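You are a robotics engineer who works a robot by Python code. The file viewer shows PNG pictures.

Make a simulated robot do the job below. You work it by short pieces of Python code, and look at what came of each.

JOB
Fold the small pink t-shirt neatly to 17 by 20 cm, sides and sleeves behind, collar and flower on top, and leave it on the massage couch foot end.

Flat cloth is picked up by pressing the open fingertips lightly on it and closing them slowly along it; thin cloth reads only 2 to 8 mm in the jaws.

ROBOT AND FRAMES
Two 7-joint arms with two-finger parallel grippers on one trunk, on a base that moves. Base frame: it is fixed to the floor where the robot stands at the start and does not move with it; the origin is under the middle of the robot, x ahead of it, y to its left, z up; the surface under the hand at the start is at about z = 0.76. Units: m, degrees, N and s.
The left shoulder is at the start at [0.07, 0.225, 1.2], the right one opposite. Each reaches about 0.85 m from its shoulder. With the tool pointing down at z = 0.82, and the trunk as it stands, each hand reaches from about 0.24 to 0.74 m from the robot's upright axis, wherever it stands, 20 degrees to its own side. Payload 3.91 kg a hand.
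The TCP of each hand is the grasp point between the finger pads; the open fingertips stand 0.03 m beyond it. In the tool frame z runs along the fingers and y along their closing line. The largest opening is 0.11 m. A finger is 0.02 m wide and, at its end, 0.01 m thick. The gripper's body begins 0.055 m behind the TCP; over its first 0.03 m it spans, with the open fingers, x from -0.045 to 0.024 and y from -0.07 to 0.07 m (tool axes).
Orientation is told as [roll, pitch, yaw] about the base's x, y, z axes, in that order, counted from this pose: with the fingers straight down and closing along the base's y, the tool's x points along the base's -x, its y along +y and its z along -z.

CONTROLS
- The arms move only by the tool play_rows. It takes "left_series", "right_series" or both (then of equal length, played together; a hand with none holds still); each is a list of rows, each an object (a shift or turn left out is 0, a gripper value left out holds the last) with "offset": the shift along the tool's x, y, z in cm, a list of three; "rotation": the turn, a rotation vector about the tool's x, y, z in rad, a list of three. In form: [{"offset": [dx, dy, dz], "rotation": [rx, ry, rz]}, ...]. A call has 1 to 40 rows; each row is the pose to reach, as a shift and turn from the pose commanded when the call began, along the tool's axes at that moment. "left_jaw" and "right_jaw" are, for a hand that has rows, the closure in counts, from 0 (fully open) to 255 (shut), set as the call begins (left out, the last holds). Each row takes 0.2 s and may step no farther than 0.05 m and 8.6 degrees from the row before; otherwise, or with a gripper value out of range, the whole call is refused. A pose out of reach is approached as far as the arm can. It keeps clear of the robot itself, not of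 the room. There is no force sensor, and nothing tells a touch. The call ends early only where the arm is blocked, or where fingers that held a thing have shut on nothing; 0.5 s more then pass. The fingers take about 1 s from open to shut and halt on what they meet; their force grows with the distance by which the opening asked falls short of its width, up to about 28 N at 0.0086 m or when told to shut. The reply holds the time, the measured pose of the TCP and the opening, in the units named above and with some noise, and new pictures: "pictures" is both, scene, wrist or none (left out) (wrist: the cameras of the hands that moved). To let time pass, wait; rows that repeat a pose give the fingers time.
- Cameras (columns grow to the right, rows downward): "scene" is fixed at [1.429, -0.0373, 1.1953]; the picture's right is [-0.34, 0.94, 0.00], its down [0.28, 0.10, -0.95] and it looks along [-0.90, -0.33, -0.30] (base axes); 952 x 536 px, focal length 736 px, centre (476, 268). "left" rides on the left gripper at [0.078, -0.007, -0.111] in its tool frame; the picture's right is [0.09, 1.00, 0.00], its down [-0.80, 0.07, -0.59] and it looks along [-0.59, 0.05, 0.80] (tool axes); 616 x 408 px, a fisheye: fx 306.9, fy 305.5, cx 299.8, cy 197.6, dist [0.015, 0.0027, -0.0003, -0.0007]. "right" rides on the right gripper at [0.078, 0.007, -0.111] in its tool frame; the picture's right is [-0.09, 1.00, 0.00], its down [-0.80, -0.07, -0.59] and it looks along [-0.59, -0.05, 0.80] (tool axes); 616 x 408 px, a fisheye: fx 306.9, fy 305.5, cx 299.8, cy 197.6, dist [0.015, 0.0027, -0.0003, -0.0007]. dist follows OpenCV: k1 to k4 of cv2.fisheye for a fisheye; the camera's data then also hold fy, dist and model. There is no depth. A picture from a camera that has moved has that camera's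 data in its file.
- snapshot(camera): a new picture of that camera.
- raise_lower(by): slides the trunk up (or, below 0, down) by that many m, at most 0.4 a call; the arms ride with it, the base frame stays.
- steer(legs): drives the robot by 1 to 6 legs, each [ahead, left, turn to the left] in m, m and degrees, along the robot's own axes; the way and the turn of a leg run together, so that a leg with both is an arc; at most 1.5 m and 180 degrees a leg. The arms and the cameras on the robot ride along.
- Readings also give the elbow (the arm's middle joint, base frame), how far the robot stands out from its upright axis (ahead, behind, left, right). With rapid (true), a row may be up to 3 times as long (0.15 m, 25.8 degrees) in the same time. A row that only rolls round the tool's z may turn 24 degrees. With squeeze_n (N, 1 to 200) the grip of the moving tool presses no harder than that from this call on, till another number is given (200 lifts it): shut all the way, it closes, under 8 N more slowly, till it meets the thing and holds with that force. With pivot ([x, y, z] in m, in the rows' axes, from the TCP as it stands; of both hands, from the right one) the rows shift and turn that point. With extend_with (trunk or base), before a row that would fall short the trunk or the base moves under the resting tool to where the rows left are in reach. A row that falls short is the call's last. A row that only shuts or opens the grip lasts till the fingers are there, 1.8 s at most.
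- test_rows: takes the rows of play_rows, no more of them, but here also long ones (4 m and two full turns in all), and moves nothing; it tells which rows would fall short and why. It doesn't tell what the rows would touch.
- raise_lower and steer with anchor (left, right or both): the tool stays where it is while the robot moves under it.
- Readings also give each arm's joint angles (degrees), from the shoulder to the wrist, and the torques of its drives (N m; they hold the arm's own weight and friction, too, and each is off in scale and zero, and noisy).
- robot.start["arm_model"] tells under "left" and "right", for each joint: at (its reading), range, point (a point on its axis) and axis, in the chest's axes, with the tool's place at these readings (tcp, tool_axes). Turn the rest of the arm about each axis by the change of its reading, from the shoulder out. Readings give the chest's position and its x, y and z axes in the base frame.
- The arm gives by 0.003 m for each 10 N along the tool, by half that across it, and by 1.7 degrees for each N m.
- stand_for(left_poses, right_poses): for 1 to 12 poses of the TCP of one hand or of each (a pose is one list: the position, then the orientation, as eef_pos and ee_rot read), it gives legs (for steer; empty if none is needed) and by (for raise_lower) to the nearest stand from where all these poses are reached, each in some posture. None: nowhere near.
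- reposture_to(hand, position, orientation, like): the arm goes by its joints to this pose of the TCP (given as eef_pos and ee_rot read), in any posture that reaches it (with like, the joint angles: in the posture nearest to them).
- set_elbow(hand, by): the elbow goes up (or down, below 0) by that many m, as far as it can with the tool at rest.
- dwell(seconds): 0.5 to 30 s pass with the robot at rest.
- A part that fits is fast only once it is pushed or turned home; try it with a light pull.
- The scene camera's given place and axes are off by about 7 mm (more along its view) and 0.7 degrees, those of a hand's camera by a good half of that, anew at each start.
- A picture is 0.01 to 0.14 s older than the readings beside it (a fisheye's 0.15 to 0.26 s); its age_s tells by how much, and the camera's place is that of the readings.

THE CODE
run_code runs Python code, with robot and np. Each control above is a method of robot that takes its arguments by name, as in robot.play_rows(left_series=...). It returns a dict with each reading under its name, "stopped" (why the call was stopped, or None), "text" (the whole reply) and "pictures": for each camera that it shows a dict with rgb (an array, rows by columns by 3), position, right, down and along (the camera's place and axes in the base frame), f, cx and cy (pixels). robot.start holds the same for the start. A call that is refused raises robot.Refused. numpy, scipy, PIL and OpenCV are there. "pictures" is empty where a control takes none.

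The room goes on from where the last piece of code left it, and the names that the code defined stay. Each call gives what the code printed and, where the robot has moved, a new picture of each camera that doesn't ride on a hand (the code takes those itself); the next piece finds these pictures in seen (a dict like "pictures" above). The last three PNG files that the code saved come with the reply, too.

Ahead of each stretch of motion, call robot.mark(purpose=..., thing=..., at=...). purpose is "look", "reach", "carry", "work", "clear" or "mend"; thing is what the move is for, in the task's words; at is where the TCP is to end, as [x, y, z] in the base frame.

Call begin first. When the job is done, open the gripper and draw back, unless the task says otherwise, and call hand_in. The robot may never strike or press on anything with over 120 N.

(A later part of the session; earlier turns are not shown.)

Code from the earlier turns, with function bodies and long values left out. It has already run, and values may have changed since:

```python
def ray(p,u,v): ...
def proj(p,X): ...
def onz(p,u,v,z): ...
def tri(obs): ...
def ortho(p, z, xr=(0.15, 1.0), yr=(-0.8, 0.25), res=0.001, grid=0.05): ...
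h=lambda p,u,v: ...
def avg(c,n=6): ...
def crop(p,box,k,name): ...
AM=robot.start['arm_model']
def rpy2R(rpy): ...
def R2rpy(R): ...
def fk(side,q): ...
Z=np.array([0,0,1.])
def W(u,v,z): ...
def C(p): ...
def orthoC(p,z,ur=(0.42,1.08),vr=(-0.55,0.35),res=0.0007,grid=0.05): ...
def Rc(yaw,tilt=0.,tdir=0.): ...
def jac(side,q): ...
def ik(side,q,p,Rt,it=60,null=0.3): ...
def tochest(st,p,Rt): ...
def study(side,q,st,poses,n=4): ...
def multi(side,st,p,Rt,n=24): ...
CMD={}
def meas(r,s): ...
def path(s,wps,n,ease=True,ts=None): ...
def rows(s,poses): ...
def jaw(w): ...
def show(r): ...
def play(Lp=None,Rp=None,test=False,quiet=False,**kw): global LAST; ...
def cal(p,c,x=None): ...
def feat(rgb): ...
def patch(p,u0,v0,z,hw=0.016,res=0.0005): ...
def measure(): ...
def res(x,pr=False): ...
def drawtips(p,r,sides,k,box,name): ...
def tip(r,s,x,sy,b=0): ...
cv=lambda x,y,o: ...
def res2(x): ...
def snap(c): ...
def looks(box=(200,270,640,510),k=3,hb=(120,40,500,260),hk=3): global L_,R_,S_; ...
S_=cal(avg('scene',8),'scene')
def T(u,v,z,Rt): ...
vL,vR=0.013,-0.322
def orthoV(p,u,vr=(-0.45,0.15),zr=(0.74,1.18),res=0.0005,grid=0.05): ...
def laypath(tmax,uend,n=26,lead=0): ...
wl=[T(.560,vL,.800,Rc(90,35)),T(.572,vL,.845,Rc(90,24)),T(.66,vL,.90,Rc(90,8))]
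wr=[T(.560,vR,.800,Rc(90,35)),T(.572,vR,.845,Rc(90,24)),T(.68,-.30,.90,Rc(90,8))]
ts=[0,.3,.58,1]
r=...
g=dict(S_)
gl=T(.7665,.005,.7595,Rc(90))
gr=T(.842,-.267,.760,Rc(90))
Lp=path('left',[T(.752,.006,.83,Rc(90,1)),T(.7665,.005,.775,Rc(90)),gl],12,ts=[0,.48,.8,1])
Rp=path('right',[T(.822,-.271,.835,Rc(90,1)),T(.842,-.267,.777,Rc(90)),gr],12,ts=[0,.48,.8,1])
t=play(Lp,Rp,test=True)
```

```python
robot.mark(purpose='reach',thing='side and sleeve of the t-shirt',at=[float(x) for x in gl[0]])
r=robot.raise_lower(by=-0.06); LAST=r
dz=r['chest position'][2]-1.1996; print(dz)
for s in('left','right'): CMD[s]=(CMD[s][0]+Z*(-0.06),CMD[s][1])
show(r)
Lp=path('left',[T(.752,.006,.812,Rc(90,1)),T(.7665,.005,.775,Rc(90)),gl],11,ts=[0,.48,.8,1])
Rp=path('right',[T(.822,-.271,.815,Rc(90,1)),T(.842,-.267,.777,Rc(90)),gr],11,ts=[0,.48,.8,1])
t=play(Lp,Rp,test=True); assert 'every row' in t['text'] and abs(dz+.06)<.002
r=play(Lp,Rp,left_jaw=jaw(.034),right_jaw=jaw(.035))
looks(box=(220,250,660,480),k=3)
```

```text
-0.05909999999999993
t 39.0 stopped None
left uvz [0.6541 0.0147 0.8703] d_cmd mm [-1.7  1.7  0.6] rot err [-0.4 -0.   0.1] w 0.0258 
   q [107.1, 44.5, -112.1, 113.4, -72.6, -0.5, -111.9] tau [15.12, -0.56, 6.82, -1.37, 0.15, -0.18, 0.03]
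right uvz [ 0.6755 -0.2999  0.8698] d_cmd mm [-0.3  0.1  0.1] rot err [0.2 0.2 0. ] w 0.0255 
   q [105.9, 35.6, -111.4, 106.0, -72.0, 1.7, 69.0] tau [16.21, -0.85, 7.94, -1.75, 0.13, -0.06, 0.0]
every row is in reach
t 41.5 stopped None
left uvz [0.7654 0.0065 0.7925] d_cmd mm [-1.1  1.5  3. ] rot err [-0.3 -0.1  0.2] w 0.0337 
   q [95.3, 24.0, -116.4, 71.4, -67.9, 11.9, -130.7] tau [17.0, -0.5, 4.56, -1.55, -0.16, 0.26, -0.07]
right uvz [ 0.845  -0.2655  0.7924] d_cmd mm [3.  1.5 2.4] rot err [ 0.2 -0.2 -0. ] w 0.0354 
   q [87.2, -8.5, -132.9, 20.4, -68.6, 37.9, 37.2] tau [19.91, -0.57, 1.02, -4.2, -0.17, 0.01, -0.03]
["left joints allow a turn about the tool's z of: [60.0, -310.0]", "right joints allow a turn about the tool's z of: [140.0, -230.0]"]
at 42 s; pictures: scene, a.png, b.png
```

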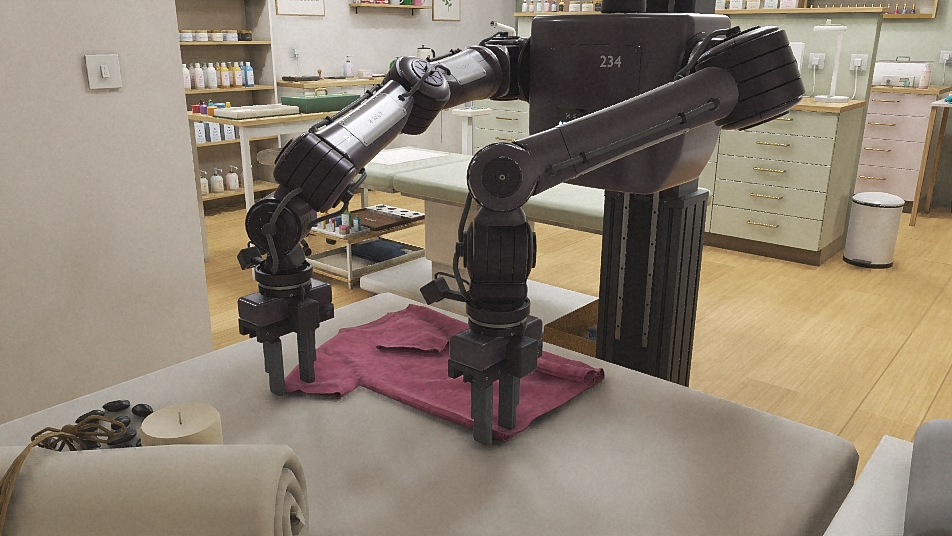

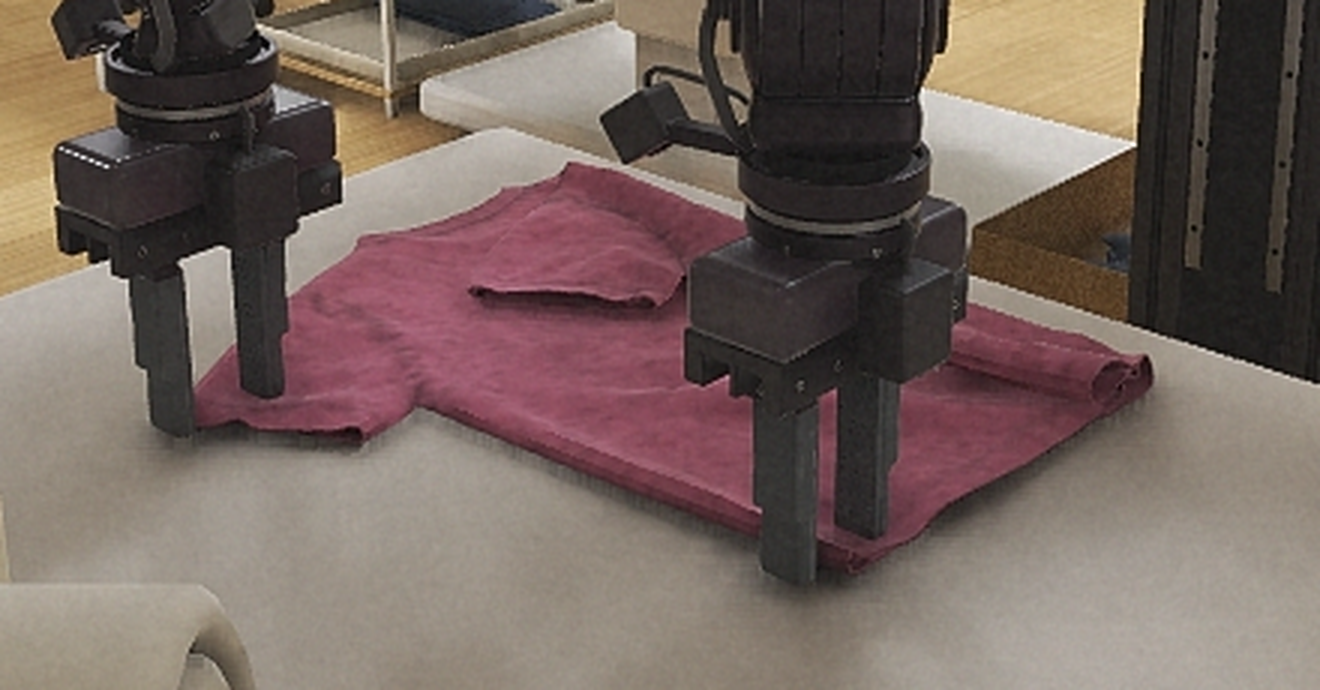

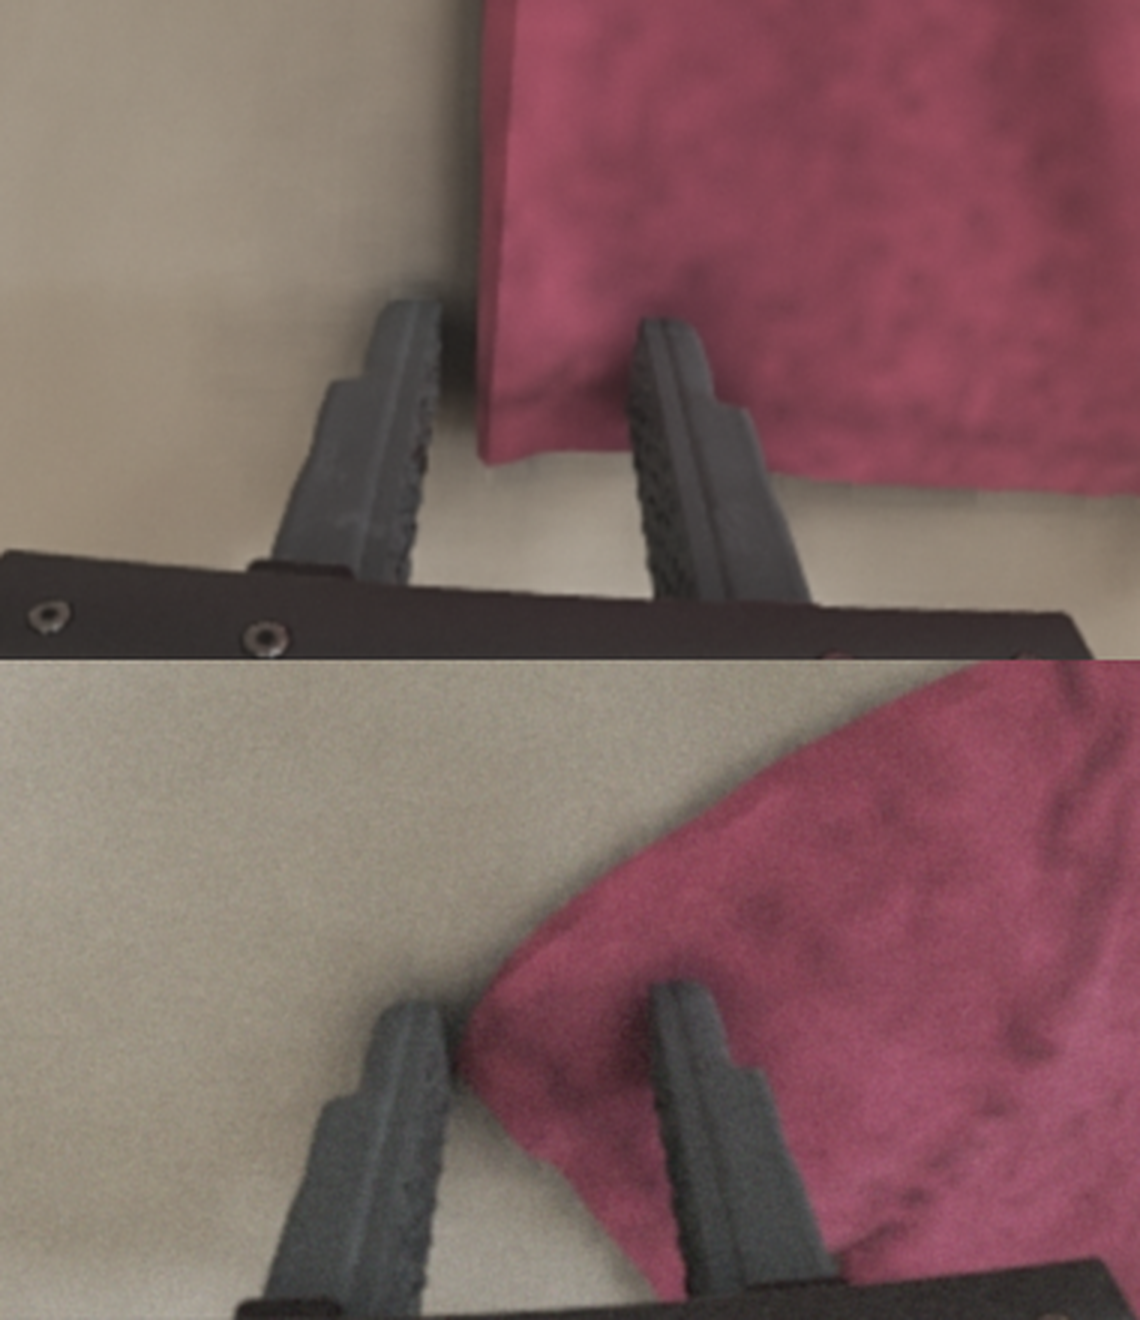

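```python
robot.mark(purpose='work',thing='side and sleeve of the t-shirt',at=[float(x) for x in gl[0]])
r=play([CMD['left']],[CMD['right']],left_jaw=255,right_jaw=255,squeeze_n=7.5)
looks(box=(220,250,660,480),k=3)
orthoC(S_,0.765,ur=(0.45,1.0),vr=(-0.45,0.15),res=0.0005).save('c.png')
```

```text
t 44.5 stopped None
left uvz [0.765  0.0068 0.7924] d_cmd mm [-1.5  1.8  2.9] rot err [-0.3  0.   0.3] w 0.0037 
   q [95.2, 23.9, -116.3, 71.1, -68.0, 12.1, -130.8] tau [17.7, 0.35, 4.59, -2.25, 0.35, -0.35, -0.08]
right uvz [ 0.8442 -0.266   0.7925] d_cmd mm [2.2 1.  2.5] rot err [0.2 0.2 0. ] w 0.0041 
   q [87.1, -9.2, -135.4, 19.8, -67.9, 40.4, 38.0] tau [19.35, -0.4, 0.69, -4.67, 0.18, -0.29, 0.08]
["left joints allow a turn about the tool's z of: [60.0, -310.0]", "right joints allow a turn about the tool's z of: [140.0, -230.0]"]
at 45 s; pictures: scene, a.png, b.png, c.png
```

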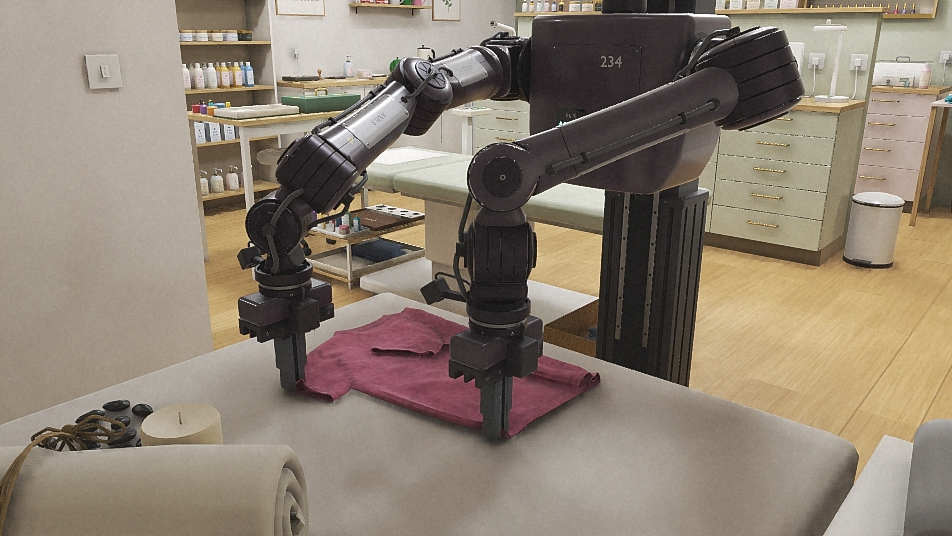

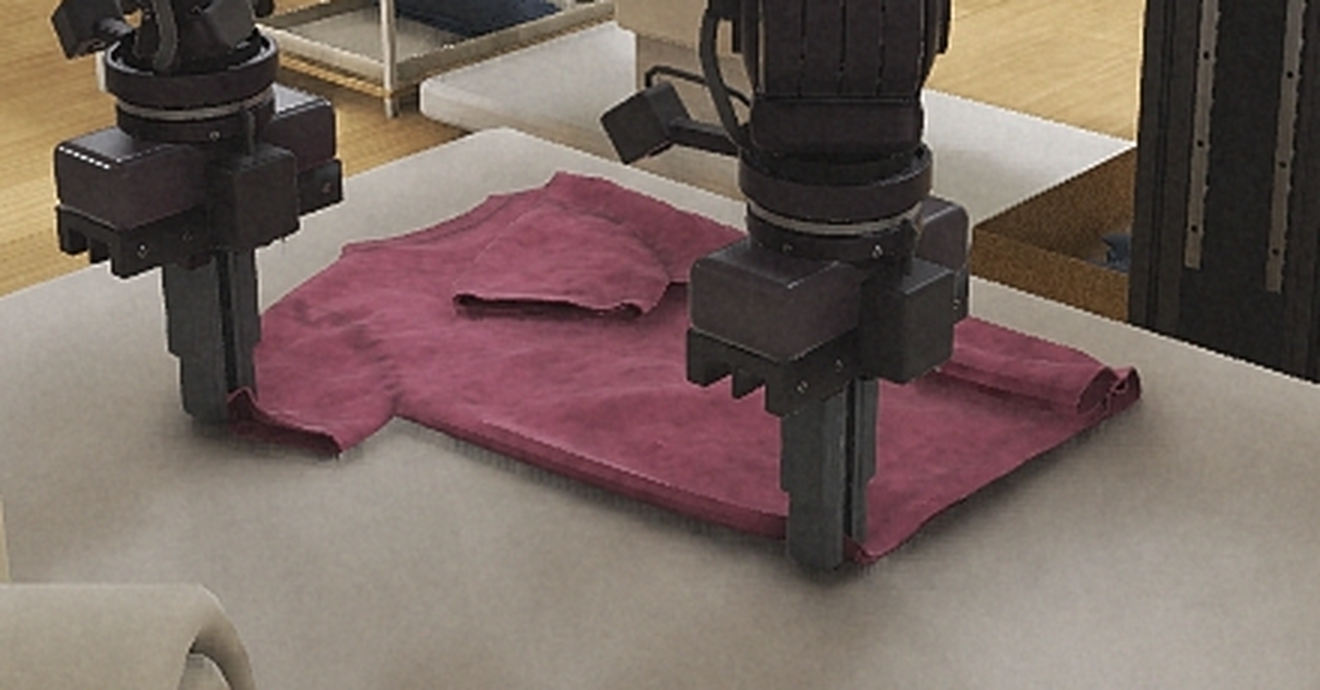

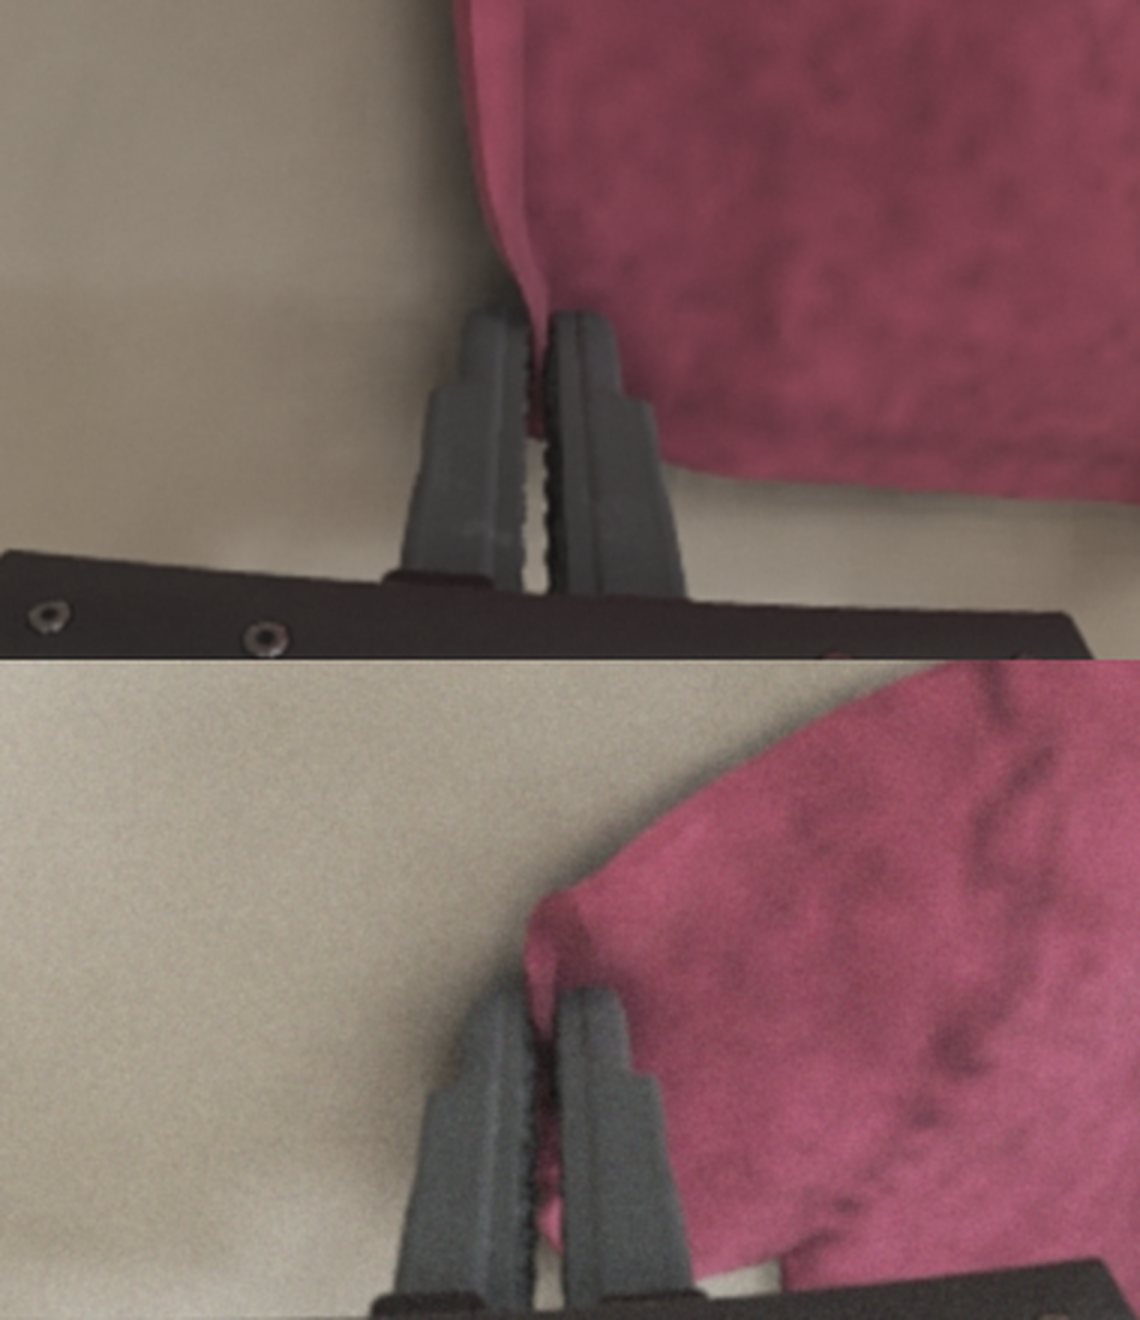

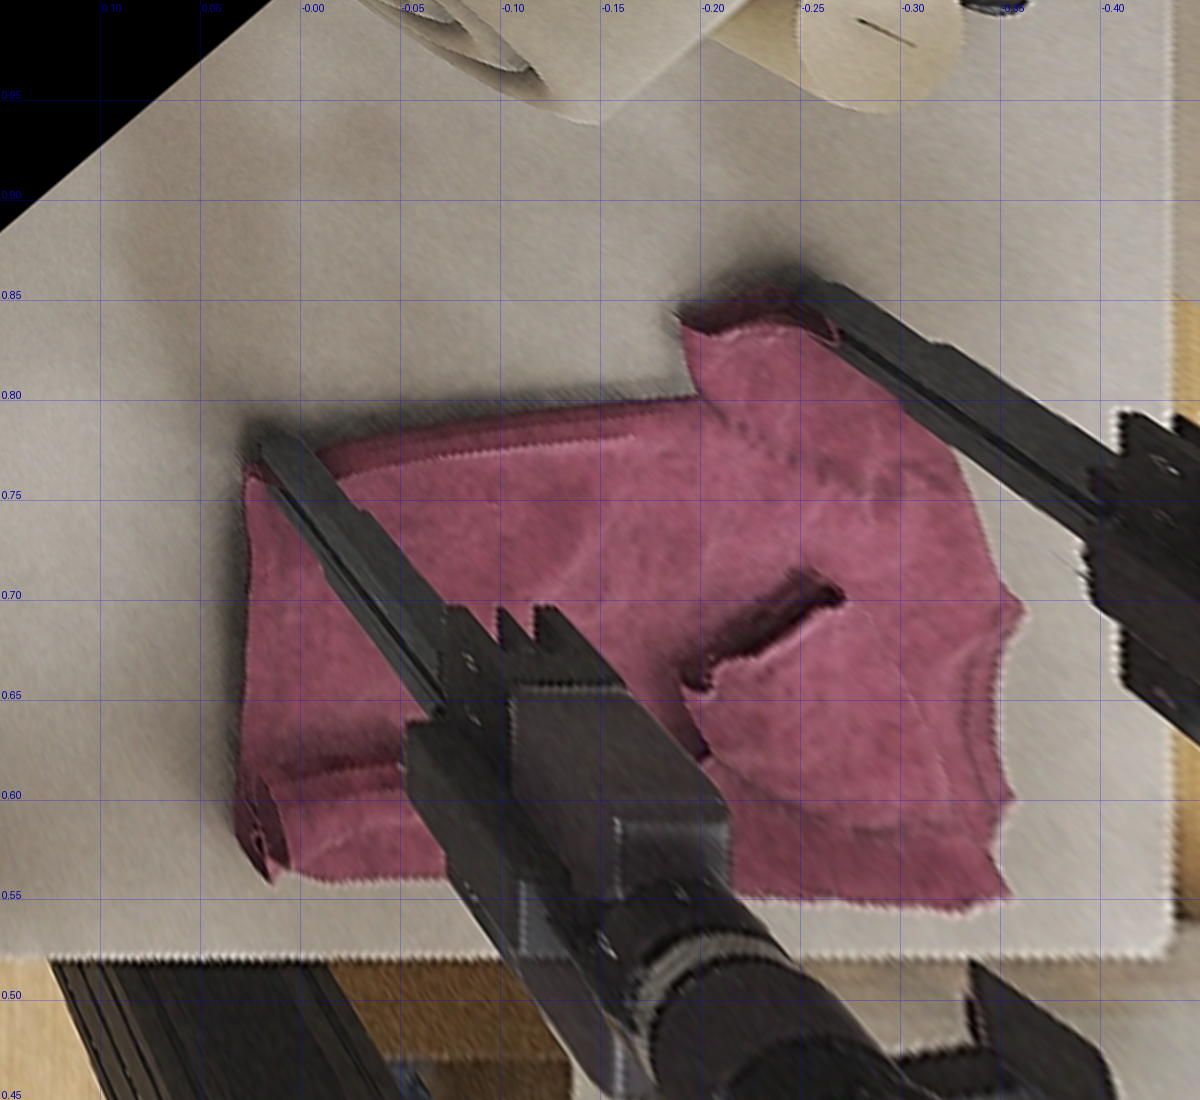

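```python
vl,vr=.006,-.2675
wl=[T(.762,vl,.774,Rc(90,4)),T(.753,vl,.787,Rc(90,11)),T(.739,vl,.797,Rc(90,21)),T(.726,vl,.795,Rc(90,31)),T(.716,vl,.787,Rc(90,38)),T(.712,vl,.781,Rc(90,41))]
wr=[T(.828,vr,.806,Rc(90,5)),T(.791,vr,.851,Rc(90,12)),T(.737,vr,.872,Rc(90,21)),T(.682,vr,.850,Rc(90,31)),T(.648,vr,.808,Rc(90,38)),T(.639,vr,.788,Rc(90,41))]
ts=[0,.15,.33,.53,.73,.91,1]
Lp=path('left',wl,20,ts=ts); Rp=path('right',wr,20,ts=ts)
t=play(Lp,Rp,test=True); assert 'every row' in t['text']
robot.mark(purpose='work',thing='side and sleeve of the t-shirt',at=[float(x) for x in Rp[-1][0]])
r=play(Lp,Rp)
looks(box=(280,250,660,480),k=3,hb=(60,0,560,260),hk=2)
orthoC(S_,0.768,ur=(0.45,0.9),vr=(-0.45,0.15),res=0.0005).save('c.png')
```

```text
every row is in reach
t 49.6 stopped None
left uvz [0.6916 0.0069 0.8046] d_cmd mm [-0.8  0.9  1. ] rot err [0.  0.1 0.1] w 0.0031 
   q [96.8, 46.5, -124.3, 119.6, -42.2, -47.4, -120.4] tau [14.95, -0.27, 6.99, 0.49, 0.4, -0.44, 0.04]
right uvz [ 0.6197 -0.2672  0.8104] d_cmd mm [ 0.4  0.3 -0.2] rot err [0.4 0.1 0. ] w 0.0044 
   q [94.4, 30.6, -120.1, 126.6, -66.3, -54.0, 92.6] tau [14.11, 0.12, 6.26, 1.09, -0.12, -0.61, 0.01]
["left joints allow a turn about the tool's z of: [60.0, -360.0]", "right joints allow a turn about the tool's z of: [310.0, -280.0]"]
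at 50 s; pictures: scene, a.png, b.png, c.png
```

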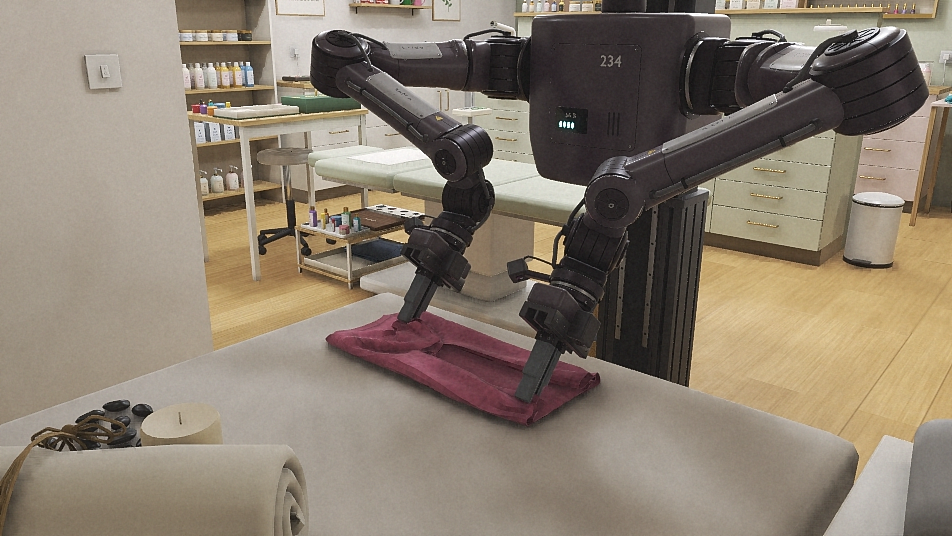

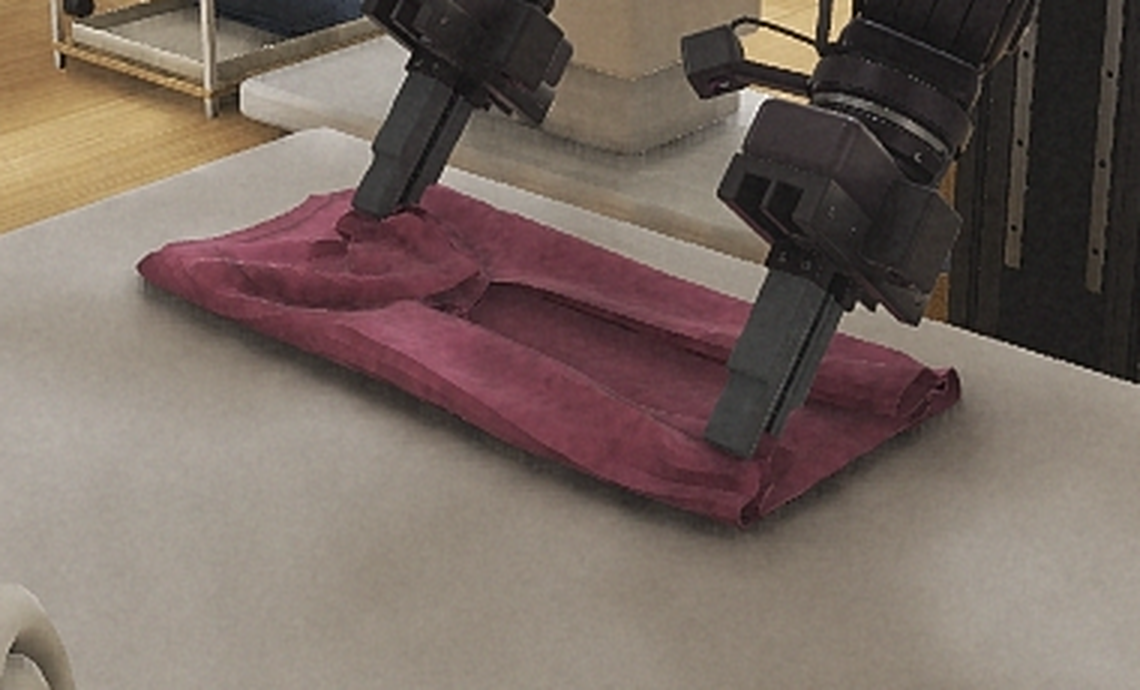

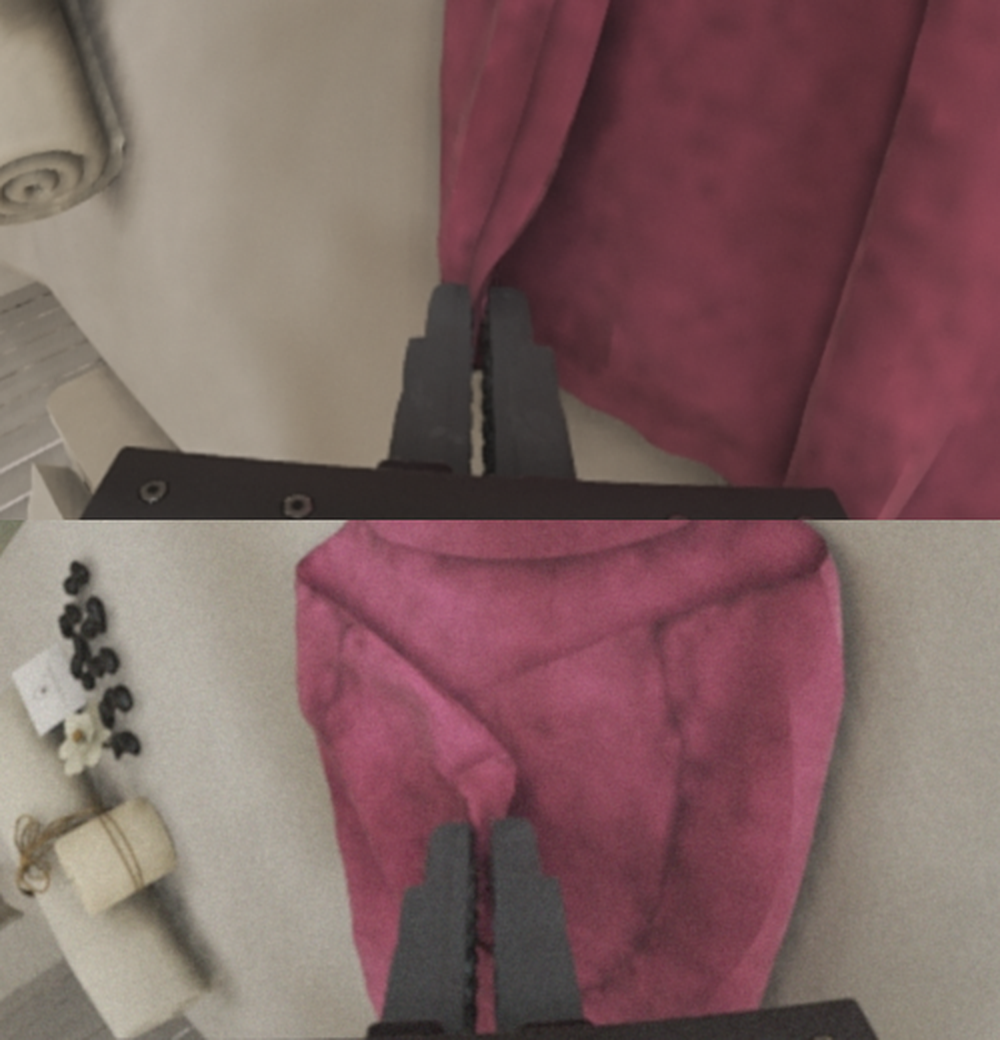

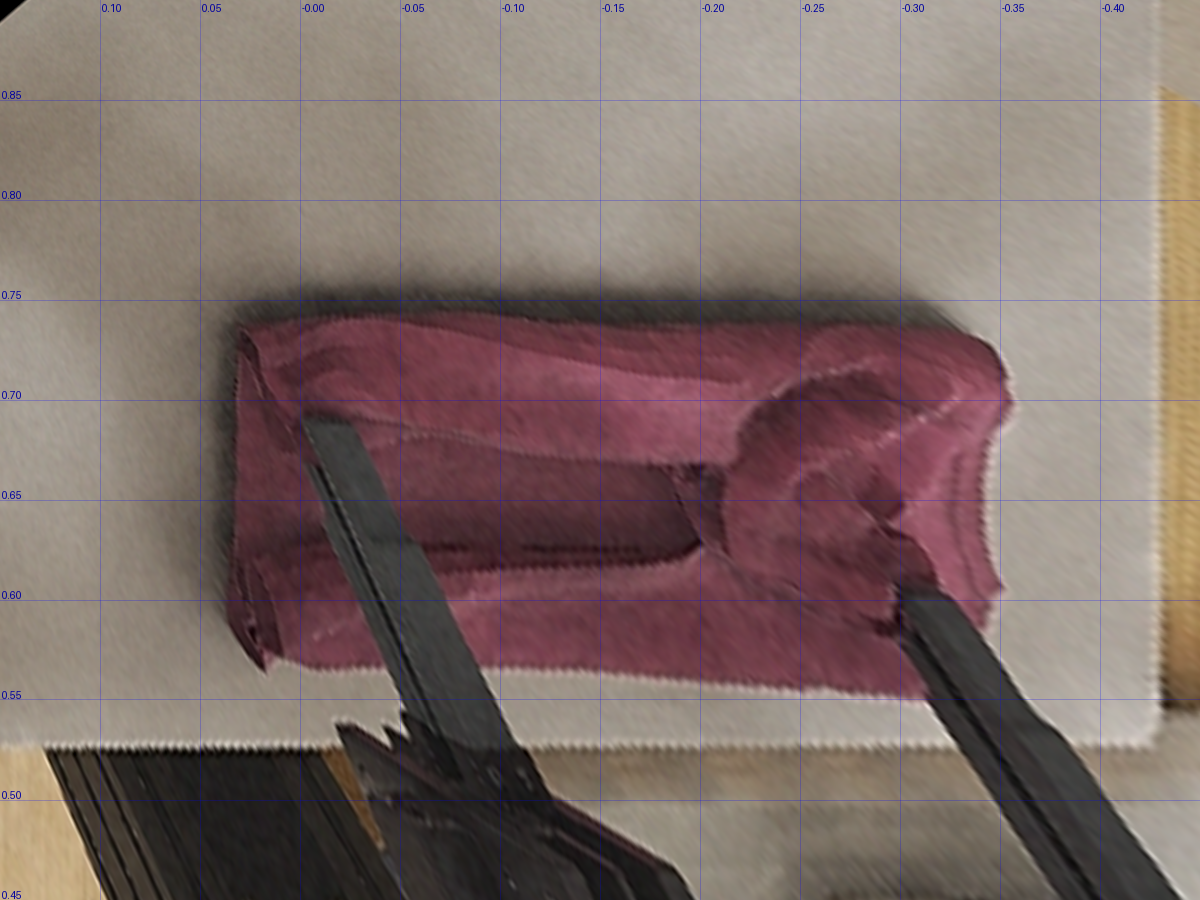

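```python
wl=[T(.696,vl,.791,Rc(90,40)),T(.678,vl-.005,.82,Rc(90,33)),T(.68,-.03,.90,Rc(100,12))]
wr=[T(.623,vr,.798,Rc(90,39)),T(.604,vr,.828,Rc(90,31)),T(.595,-.30,.90,Rc(75,10))]
ts=[0,.25,.52,1]
Lp=path('left',wl,11,ts=ts); Rp=path('right',wr,11,ts=ts)
t=play(Lp,Rp,test=True); assert 'every row' in t['text']
robot.mark(purpose='clear',thing='side and sleeve of the t-shirt',at=[float(x) for x in Rp[-1][0]])
r=play([CMD['left']],[CMD['right']],left_jaw=jaw(.021),right_jaw=jaw(.021),squeeze_n=200)
if r['left_gripper_width']>0.016 and r['right_gripper_width']>0.016:
    r=play(Lp,Rp)
looks(box=(300,280,630,450),k=4,hb=(60,0,560,260),hk=2)
orthoC(S_,0.768,ur=(0.45,0.9),vr=(-0.45,0.15),res=0.0005).save('c.png')
```

```text
every row is in reach
t 50.4 stopped None
left uvz [0.6913 0.0068 0.8042] d_cmd mm [-1.   0.8  0.6] rot err [-0.2  0.1 -0. ] w 0.0211 
   q [96.8, 46.7, -124.5, 119.6, -41.4, -47.5, -120.9] tau [13.7, -0.76, 6.26, 0.41, 0.68, -0.48, 0.02]
right uvz [ 0.6195 -0.2669  0.8106] d_cmd mm [ 0.2  0.6 -0. ] rot err [-0.1  0.  -0. ] w 0.0214 
   q [94.2, 30.0, -119.9, 126.5, -67.5, -54.3, 93.6] tau [13.39, -0.56, 6.21, 1.21, -0.14, -0.62, 0.0]
["left joints allow a turn about the tool's z of: [60.0, -360.0]", "right joints allow a turn about the tool's z of: [310.0, -280.0]"]
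t 53.2 stopped None
left uvz [ 0.6727 -0.0298  0.9299] d_cmd mm [-1.   0.2  0.6] rot err [-0.1 -0.1  0.1] w 0.0211 
   q [116.7, 35.7, -112.5, 111.9, -72.8, 5.6, -94.8] tau [14.98, 0.27, 7.07, -2.16, 0.06, -0.2, -0.08]
right uvz [ 0.5898 -0.3006  0.9295] d_cmd mm [ 0.  -0.6 -0. ] rot err [0.3 0.1 0.2] w 0.0214 
   q [122.9, 40.9, -114.6, 128.9, -71.9, 7.7, 100.0] tau [12.29, -2.01, 6.57, -2.52, -0.02, -0.25, 0.06]
["left joints allow a turn about the tool's z of: [80.0, -270.0]", "right joints allow a turn about the tool's z of: [70.0, -280.0]"]
at 53 s; pictures: scene, a.png, b.png, c.png
```

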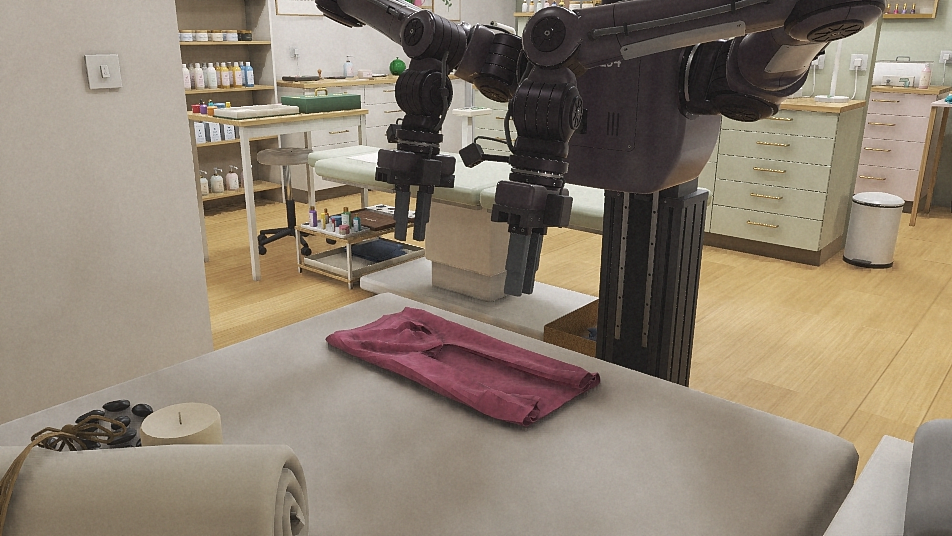

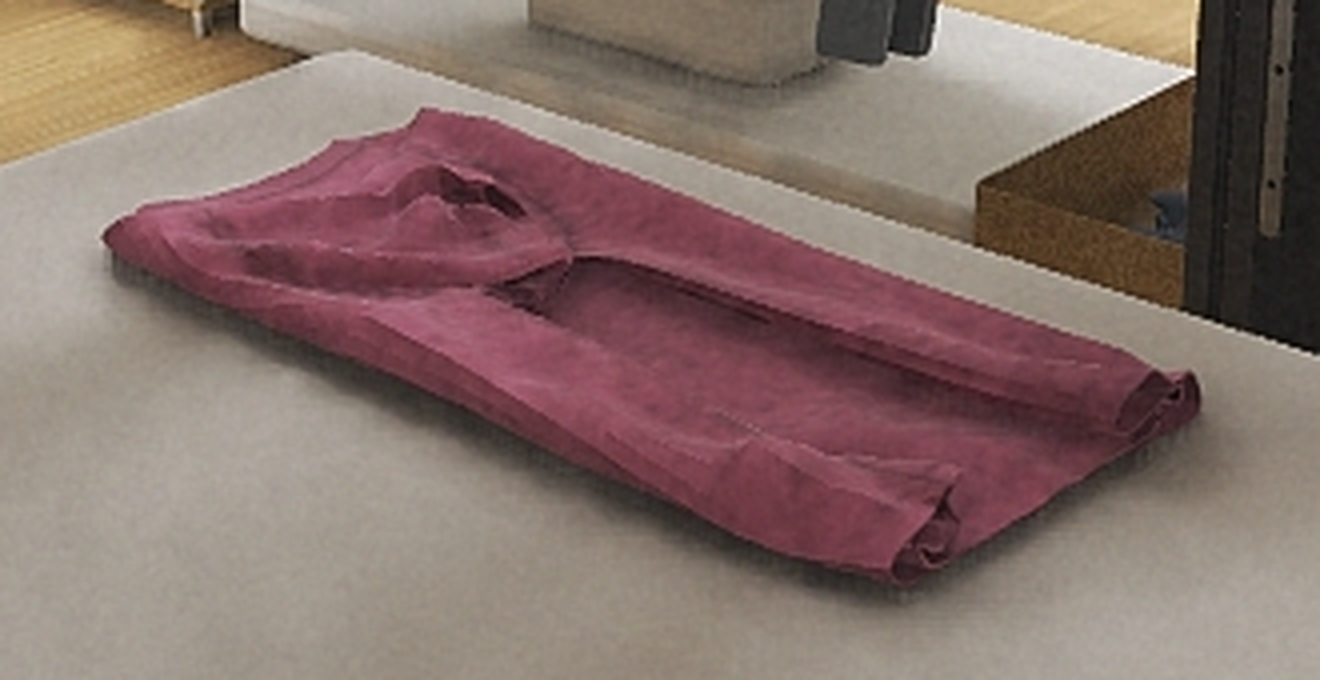

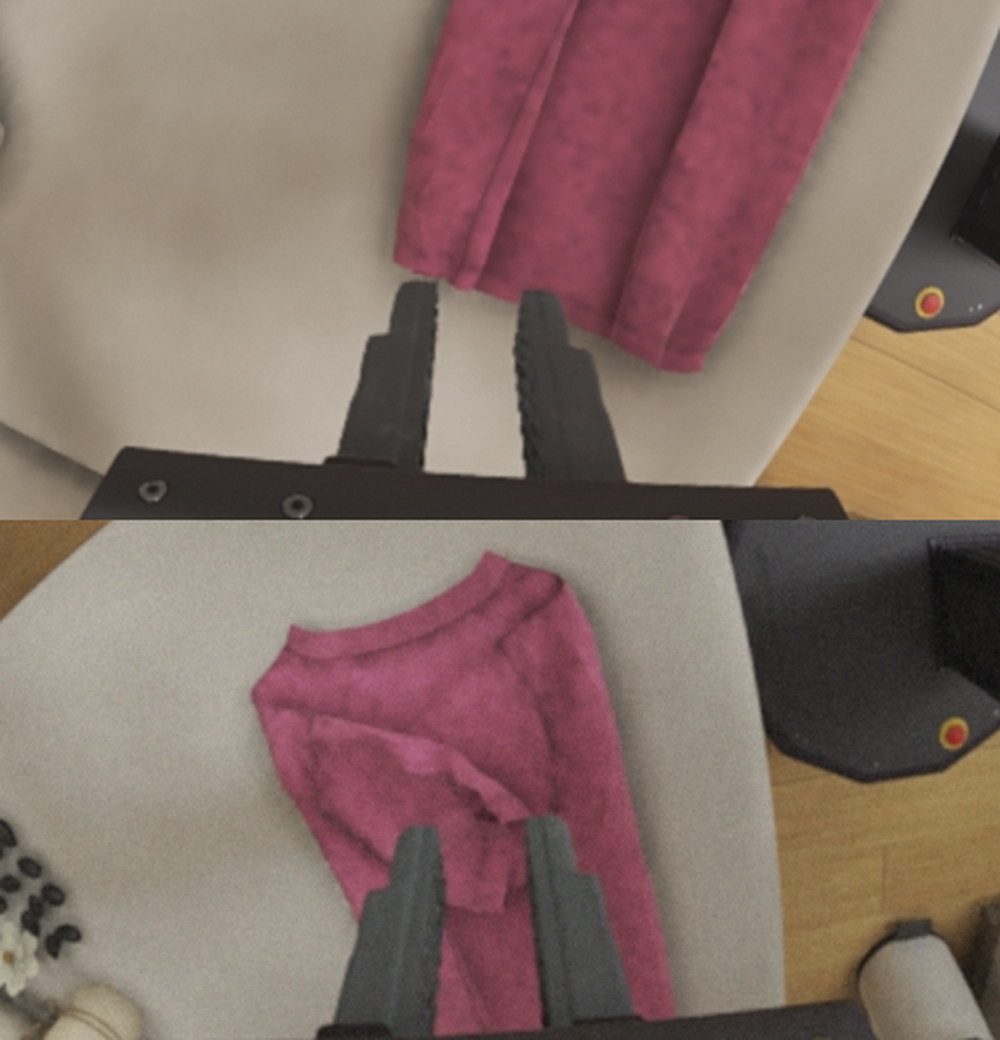

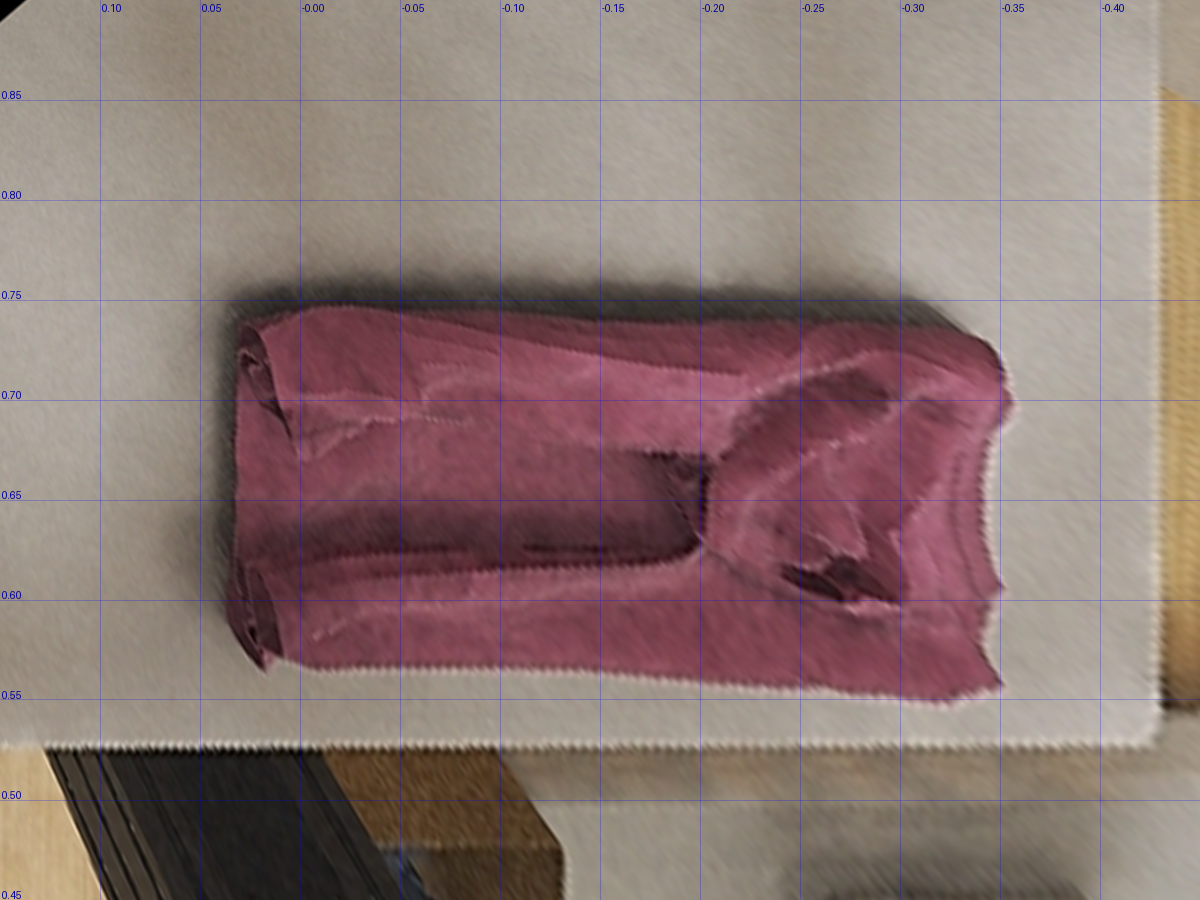

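```python
L3,R3,S3=L_,R_,S_
orthoC(L_,0.769,ur=(0.5,0.8),vr=(-0.15,0.1),res=0.0003,grid=0.025).save('a.png')
orthoC(R_,0.769,ur=(0.5,0.8),vr=(-0.42,-0.1),res=0.0003,grid=0.025).save('b.png')
def segd(a,b,c,d):
    s=np.linspace(0,1,12)[:,None]; A=a+(b-a)*s; B=c+(d-c)*s
    return np.linalg.norm(A[:,None]-B[None],axis=-1).min()
def foldposes(u,yaw,tmax=38,v0=-.335,v1=-.005):
    vc=(v0+v1)/2; rr=(v1-v0)/2
    return [T(u,vc-rr*np.cos(a),.762+.025*a/np.pi+.9*rr*np.sin(a),Rc(yaw,tmax*a/np.pi,-90)) for a in np.linspace(0,np.pi,6)]
def evalst(st,tmax=38,yl=180,yr=0,pr=False):
    out={}
    for s,u,yaw in(('left',.713,yl),('right',.586,yr)):
        q=np.array(LAST[s+'_joint angles']); rg=np.array(AM[s]['range']); o=[]
        for k,(p,Rt) in enumerate(foldposes(u,yaw,tmax)):
            pc,Rcs=tochest(st,p,Rt); q,e,ps=ik(s,q,pc,Rcs,it=40 if k==0 else 22)
            o.append((q,e,ps,pc,np.minimum(q-rg[:,0],rg[:,1]-q).min()))
            if pr: print(s,np.round(q),round(e,3))
        out[s]=o
    dm=min(segd(a[2][i],a[2][j],b[2][k],b[2][l]) for a,b in zip(out['left'],out['right']) for i,j in((1,3),(3,4),(4,5)) for k,l in((1,3),(3,4),(4,5)))
    return [round(max(o[1] for o in out[s]),3) for s in out],[round(min(o[4] for o in out[s])) for s in out],round(dm,3)
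import time; t0=time.time()
for st in[(.193,-.161,0,1.14),(.24,-.161,0,1.14),(.24,-.12,-15,1.14),(.24,-.08,-30,1.14),(.24,-.02,-30,1.14),(.24,0,-45,1.14),(.24,.06,-45,1.14),(.24,.08,-60,1.14)]:
    print(st,evalst(st))
print(time.time()-t0)
```

```text
(0.193, -0.161, 0, 1.14) ([np.float64(0.183), np.float64(0.363)], [0, 0], np.float64(0.094))
(0.24, -0.161, 0, 1.14) ([np.float64(0.069), np.float64(0.32)], [0, 0], np.float64(0.105))
(0.24, -0.12, -15, 1.14) ([np.float64(0.0), np.float64(0.375)], [11, 0], np.float64(0.099))
(0.24, -0.08, -30, 1.14) ([np.float64(0.0), np.float64(0.425)], [15, 0], np.float64(0.112))
(0.24, -0.02, -30, 1.14) ([np.float64(0.0), np.float64(0.344)], [12, 0], np.float64(0.102))
(0.24, 0, -45, 1.14) ([np.float64(0.0), np.float64(0.422)], [8, 0], np.float64(0.116))
(0.24, 0.06, -45, 1.14) ([np.float64(0.0), np.float64(0.341)], [11, 0], np.float64(0.102))
(0.24, 0.08, -60, 1.14) ([np.float64(0.0), np.float64(0.422)], [5, 0], np.float64(0.113))
0.8460288047790527
at 53 s; pictures: a.png, b.png
```

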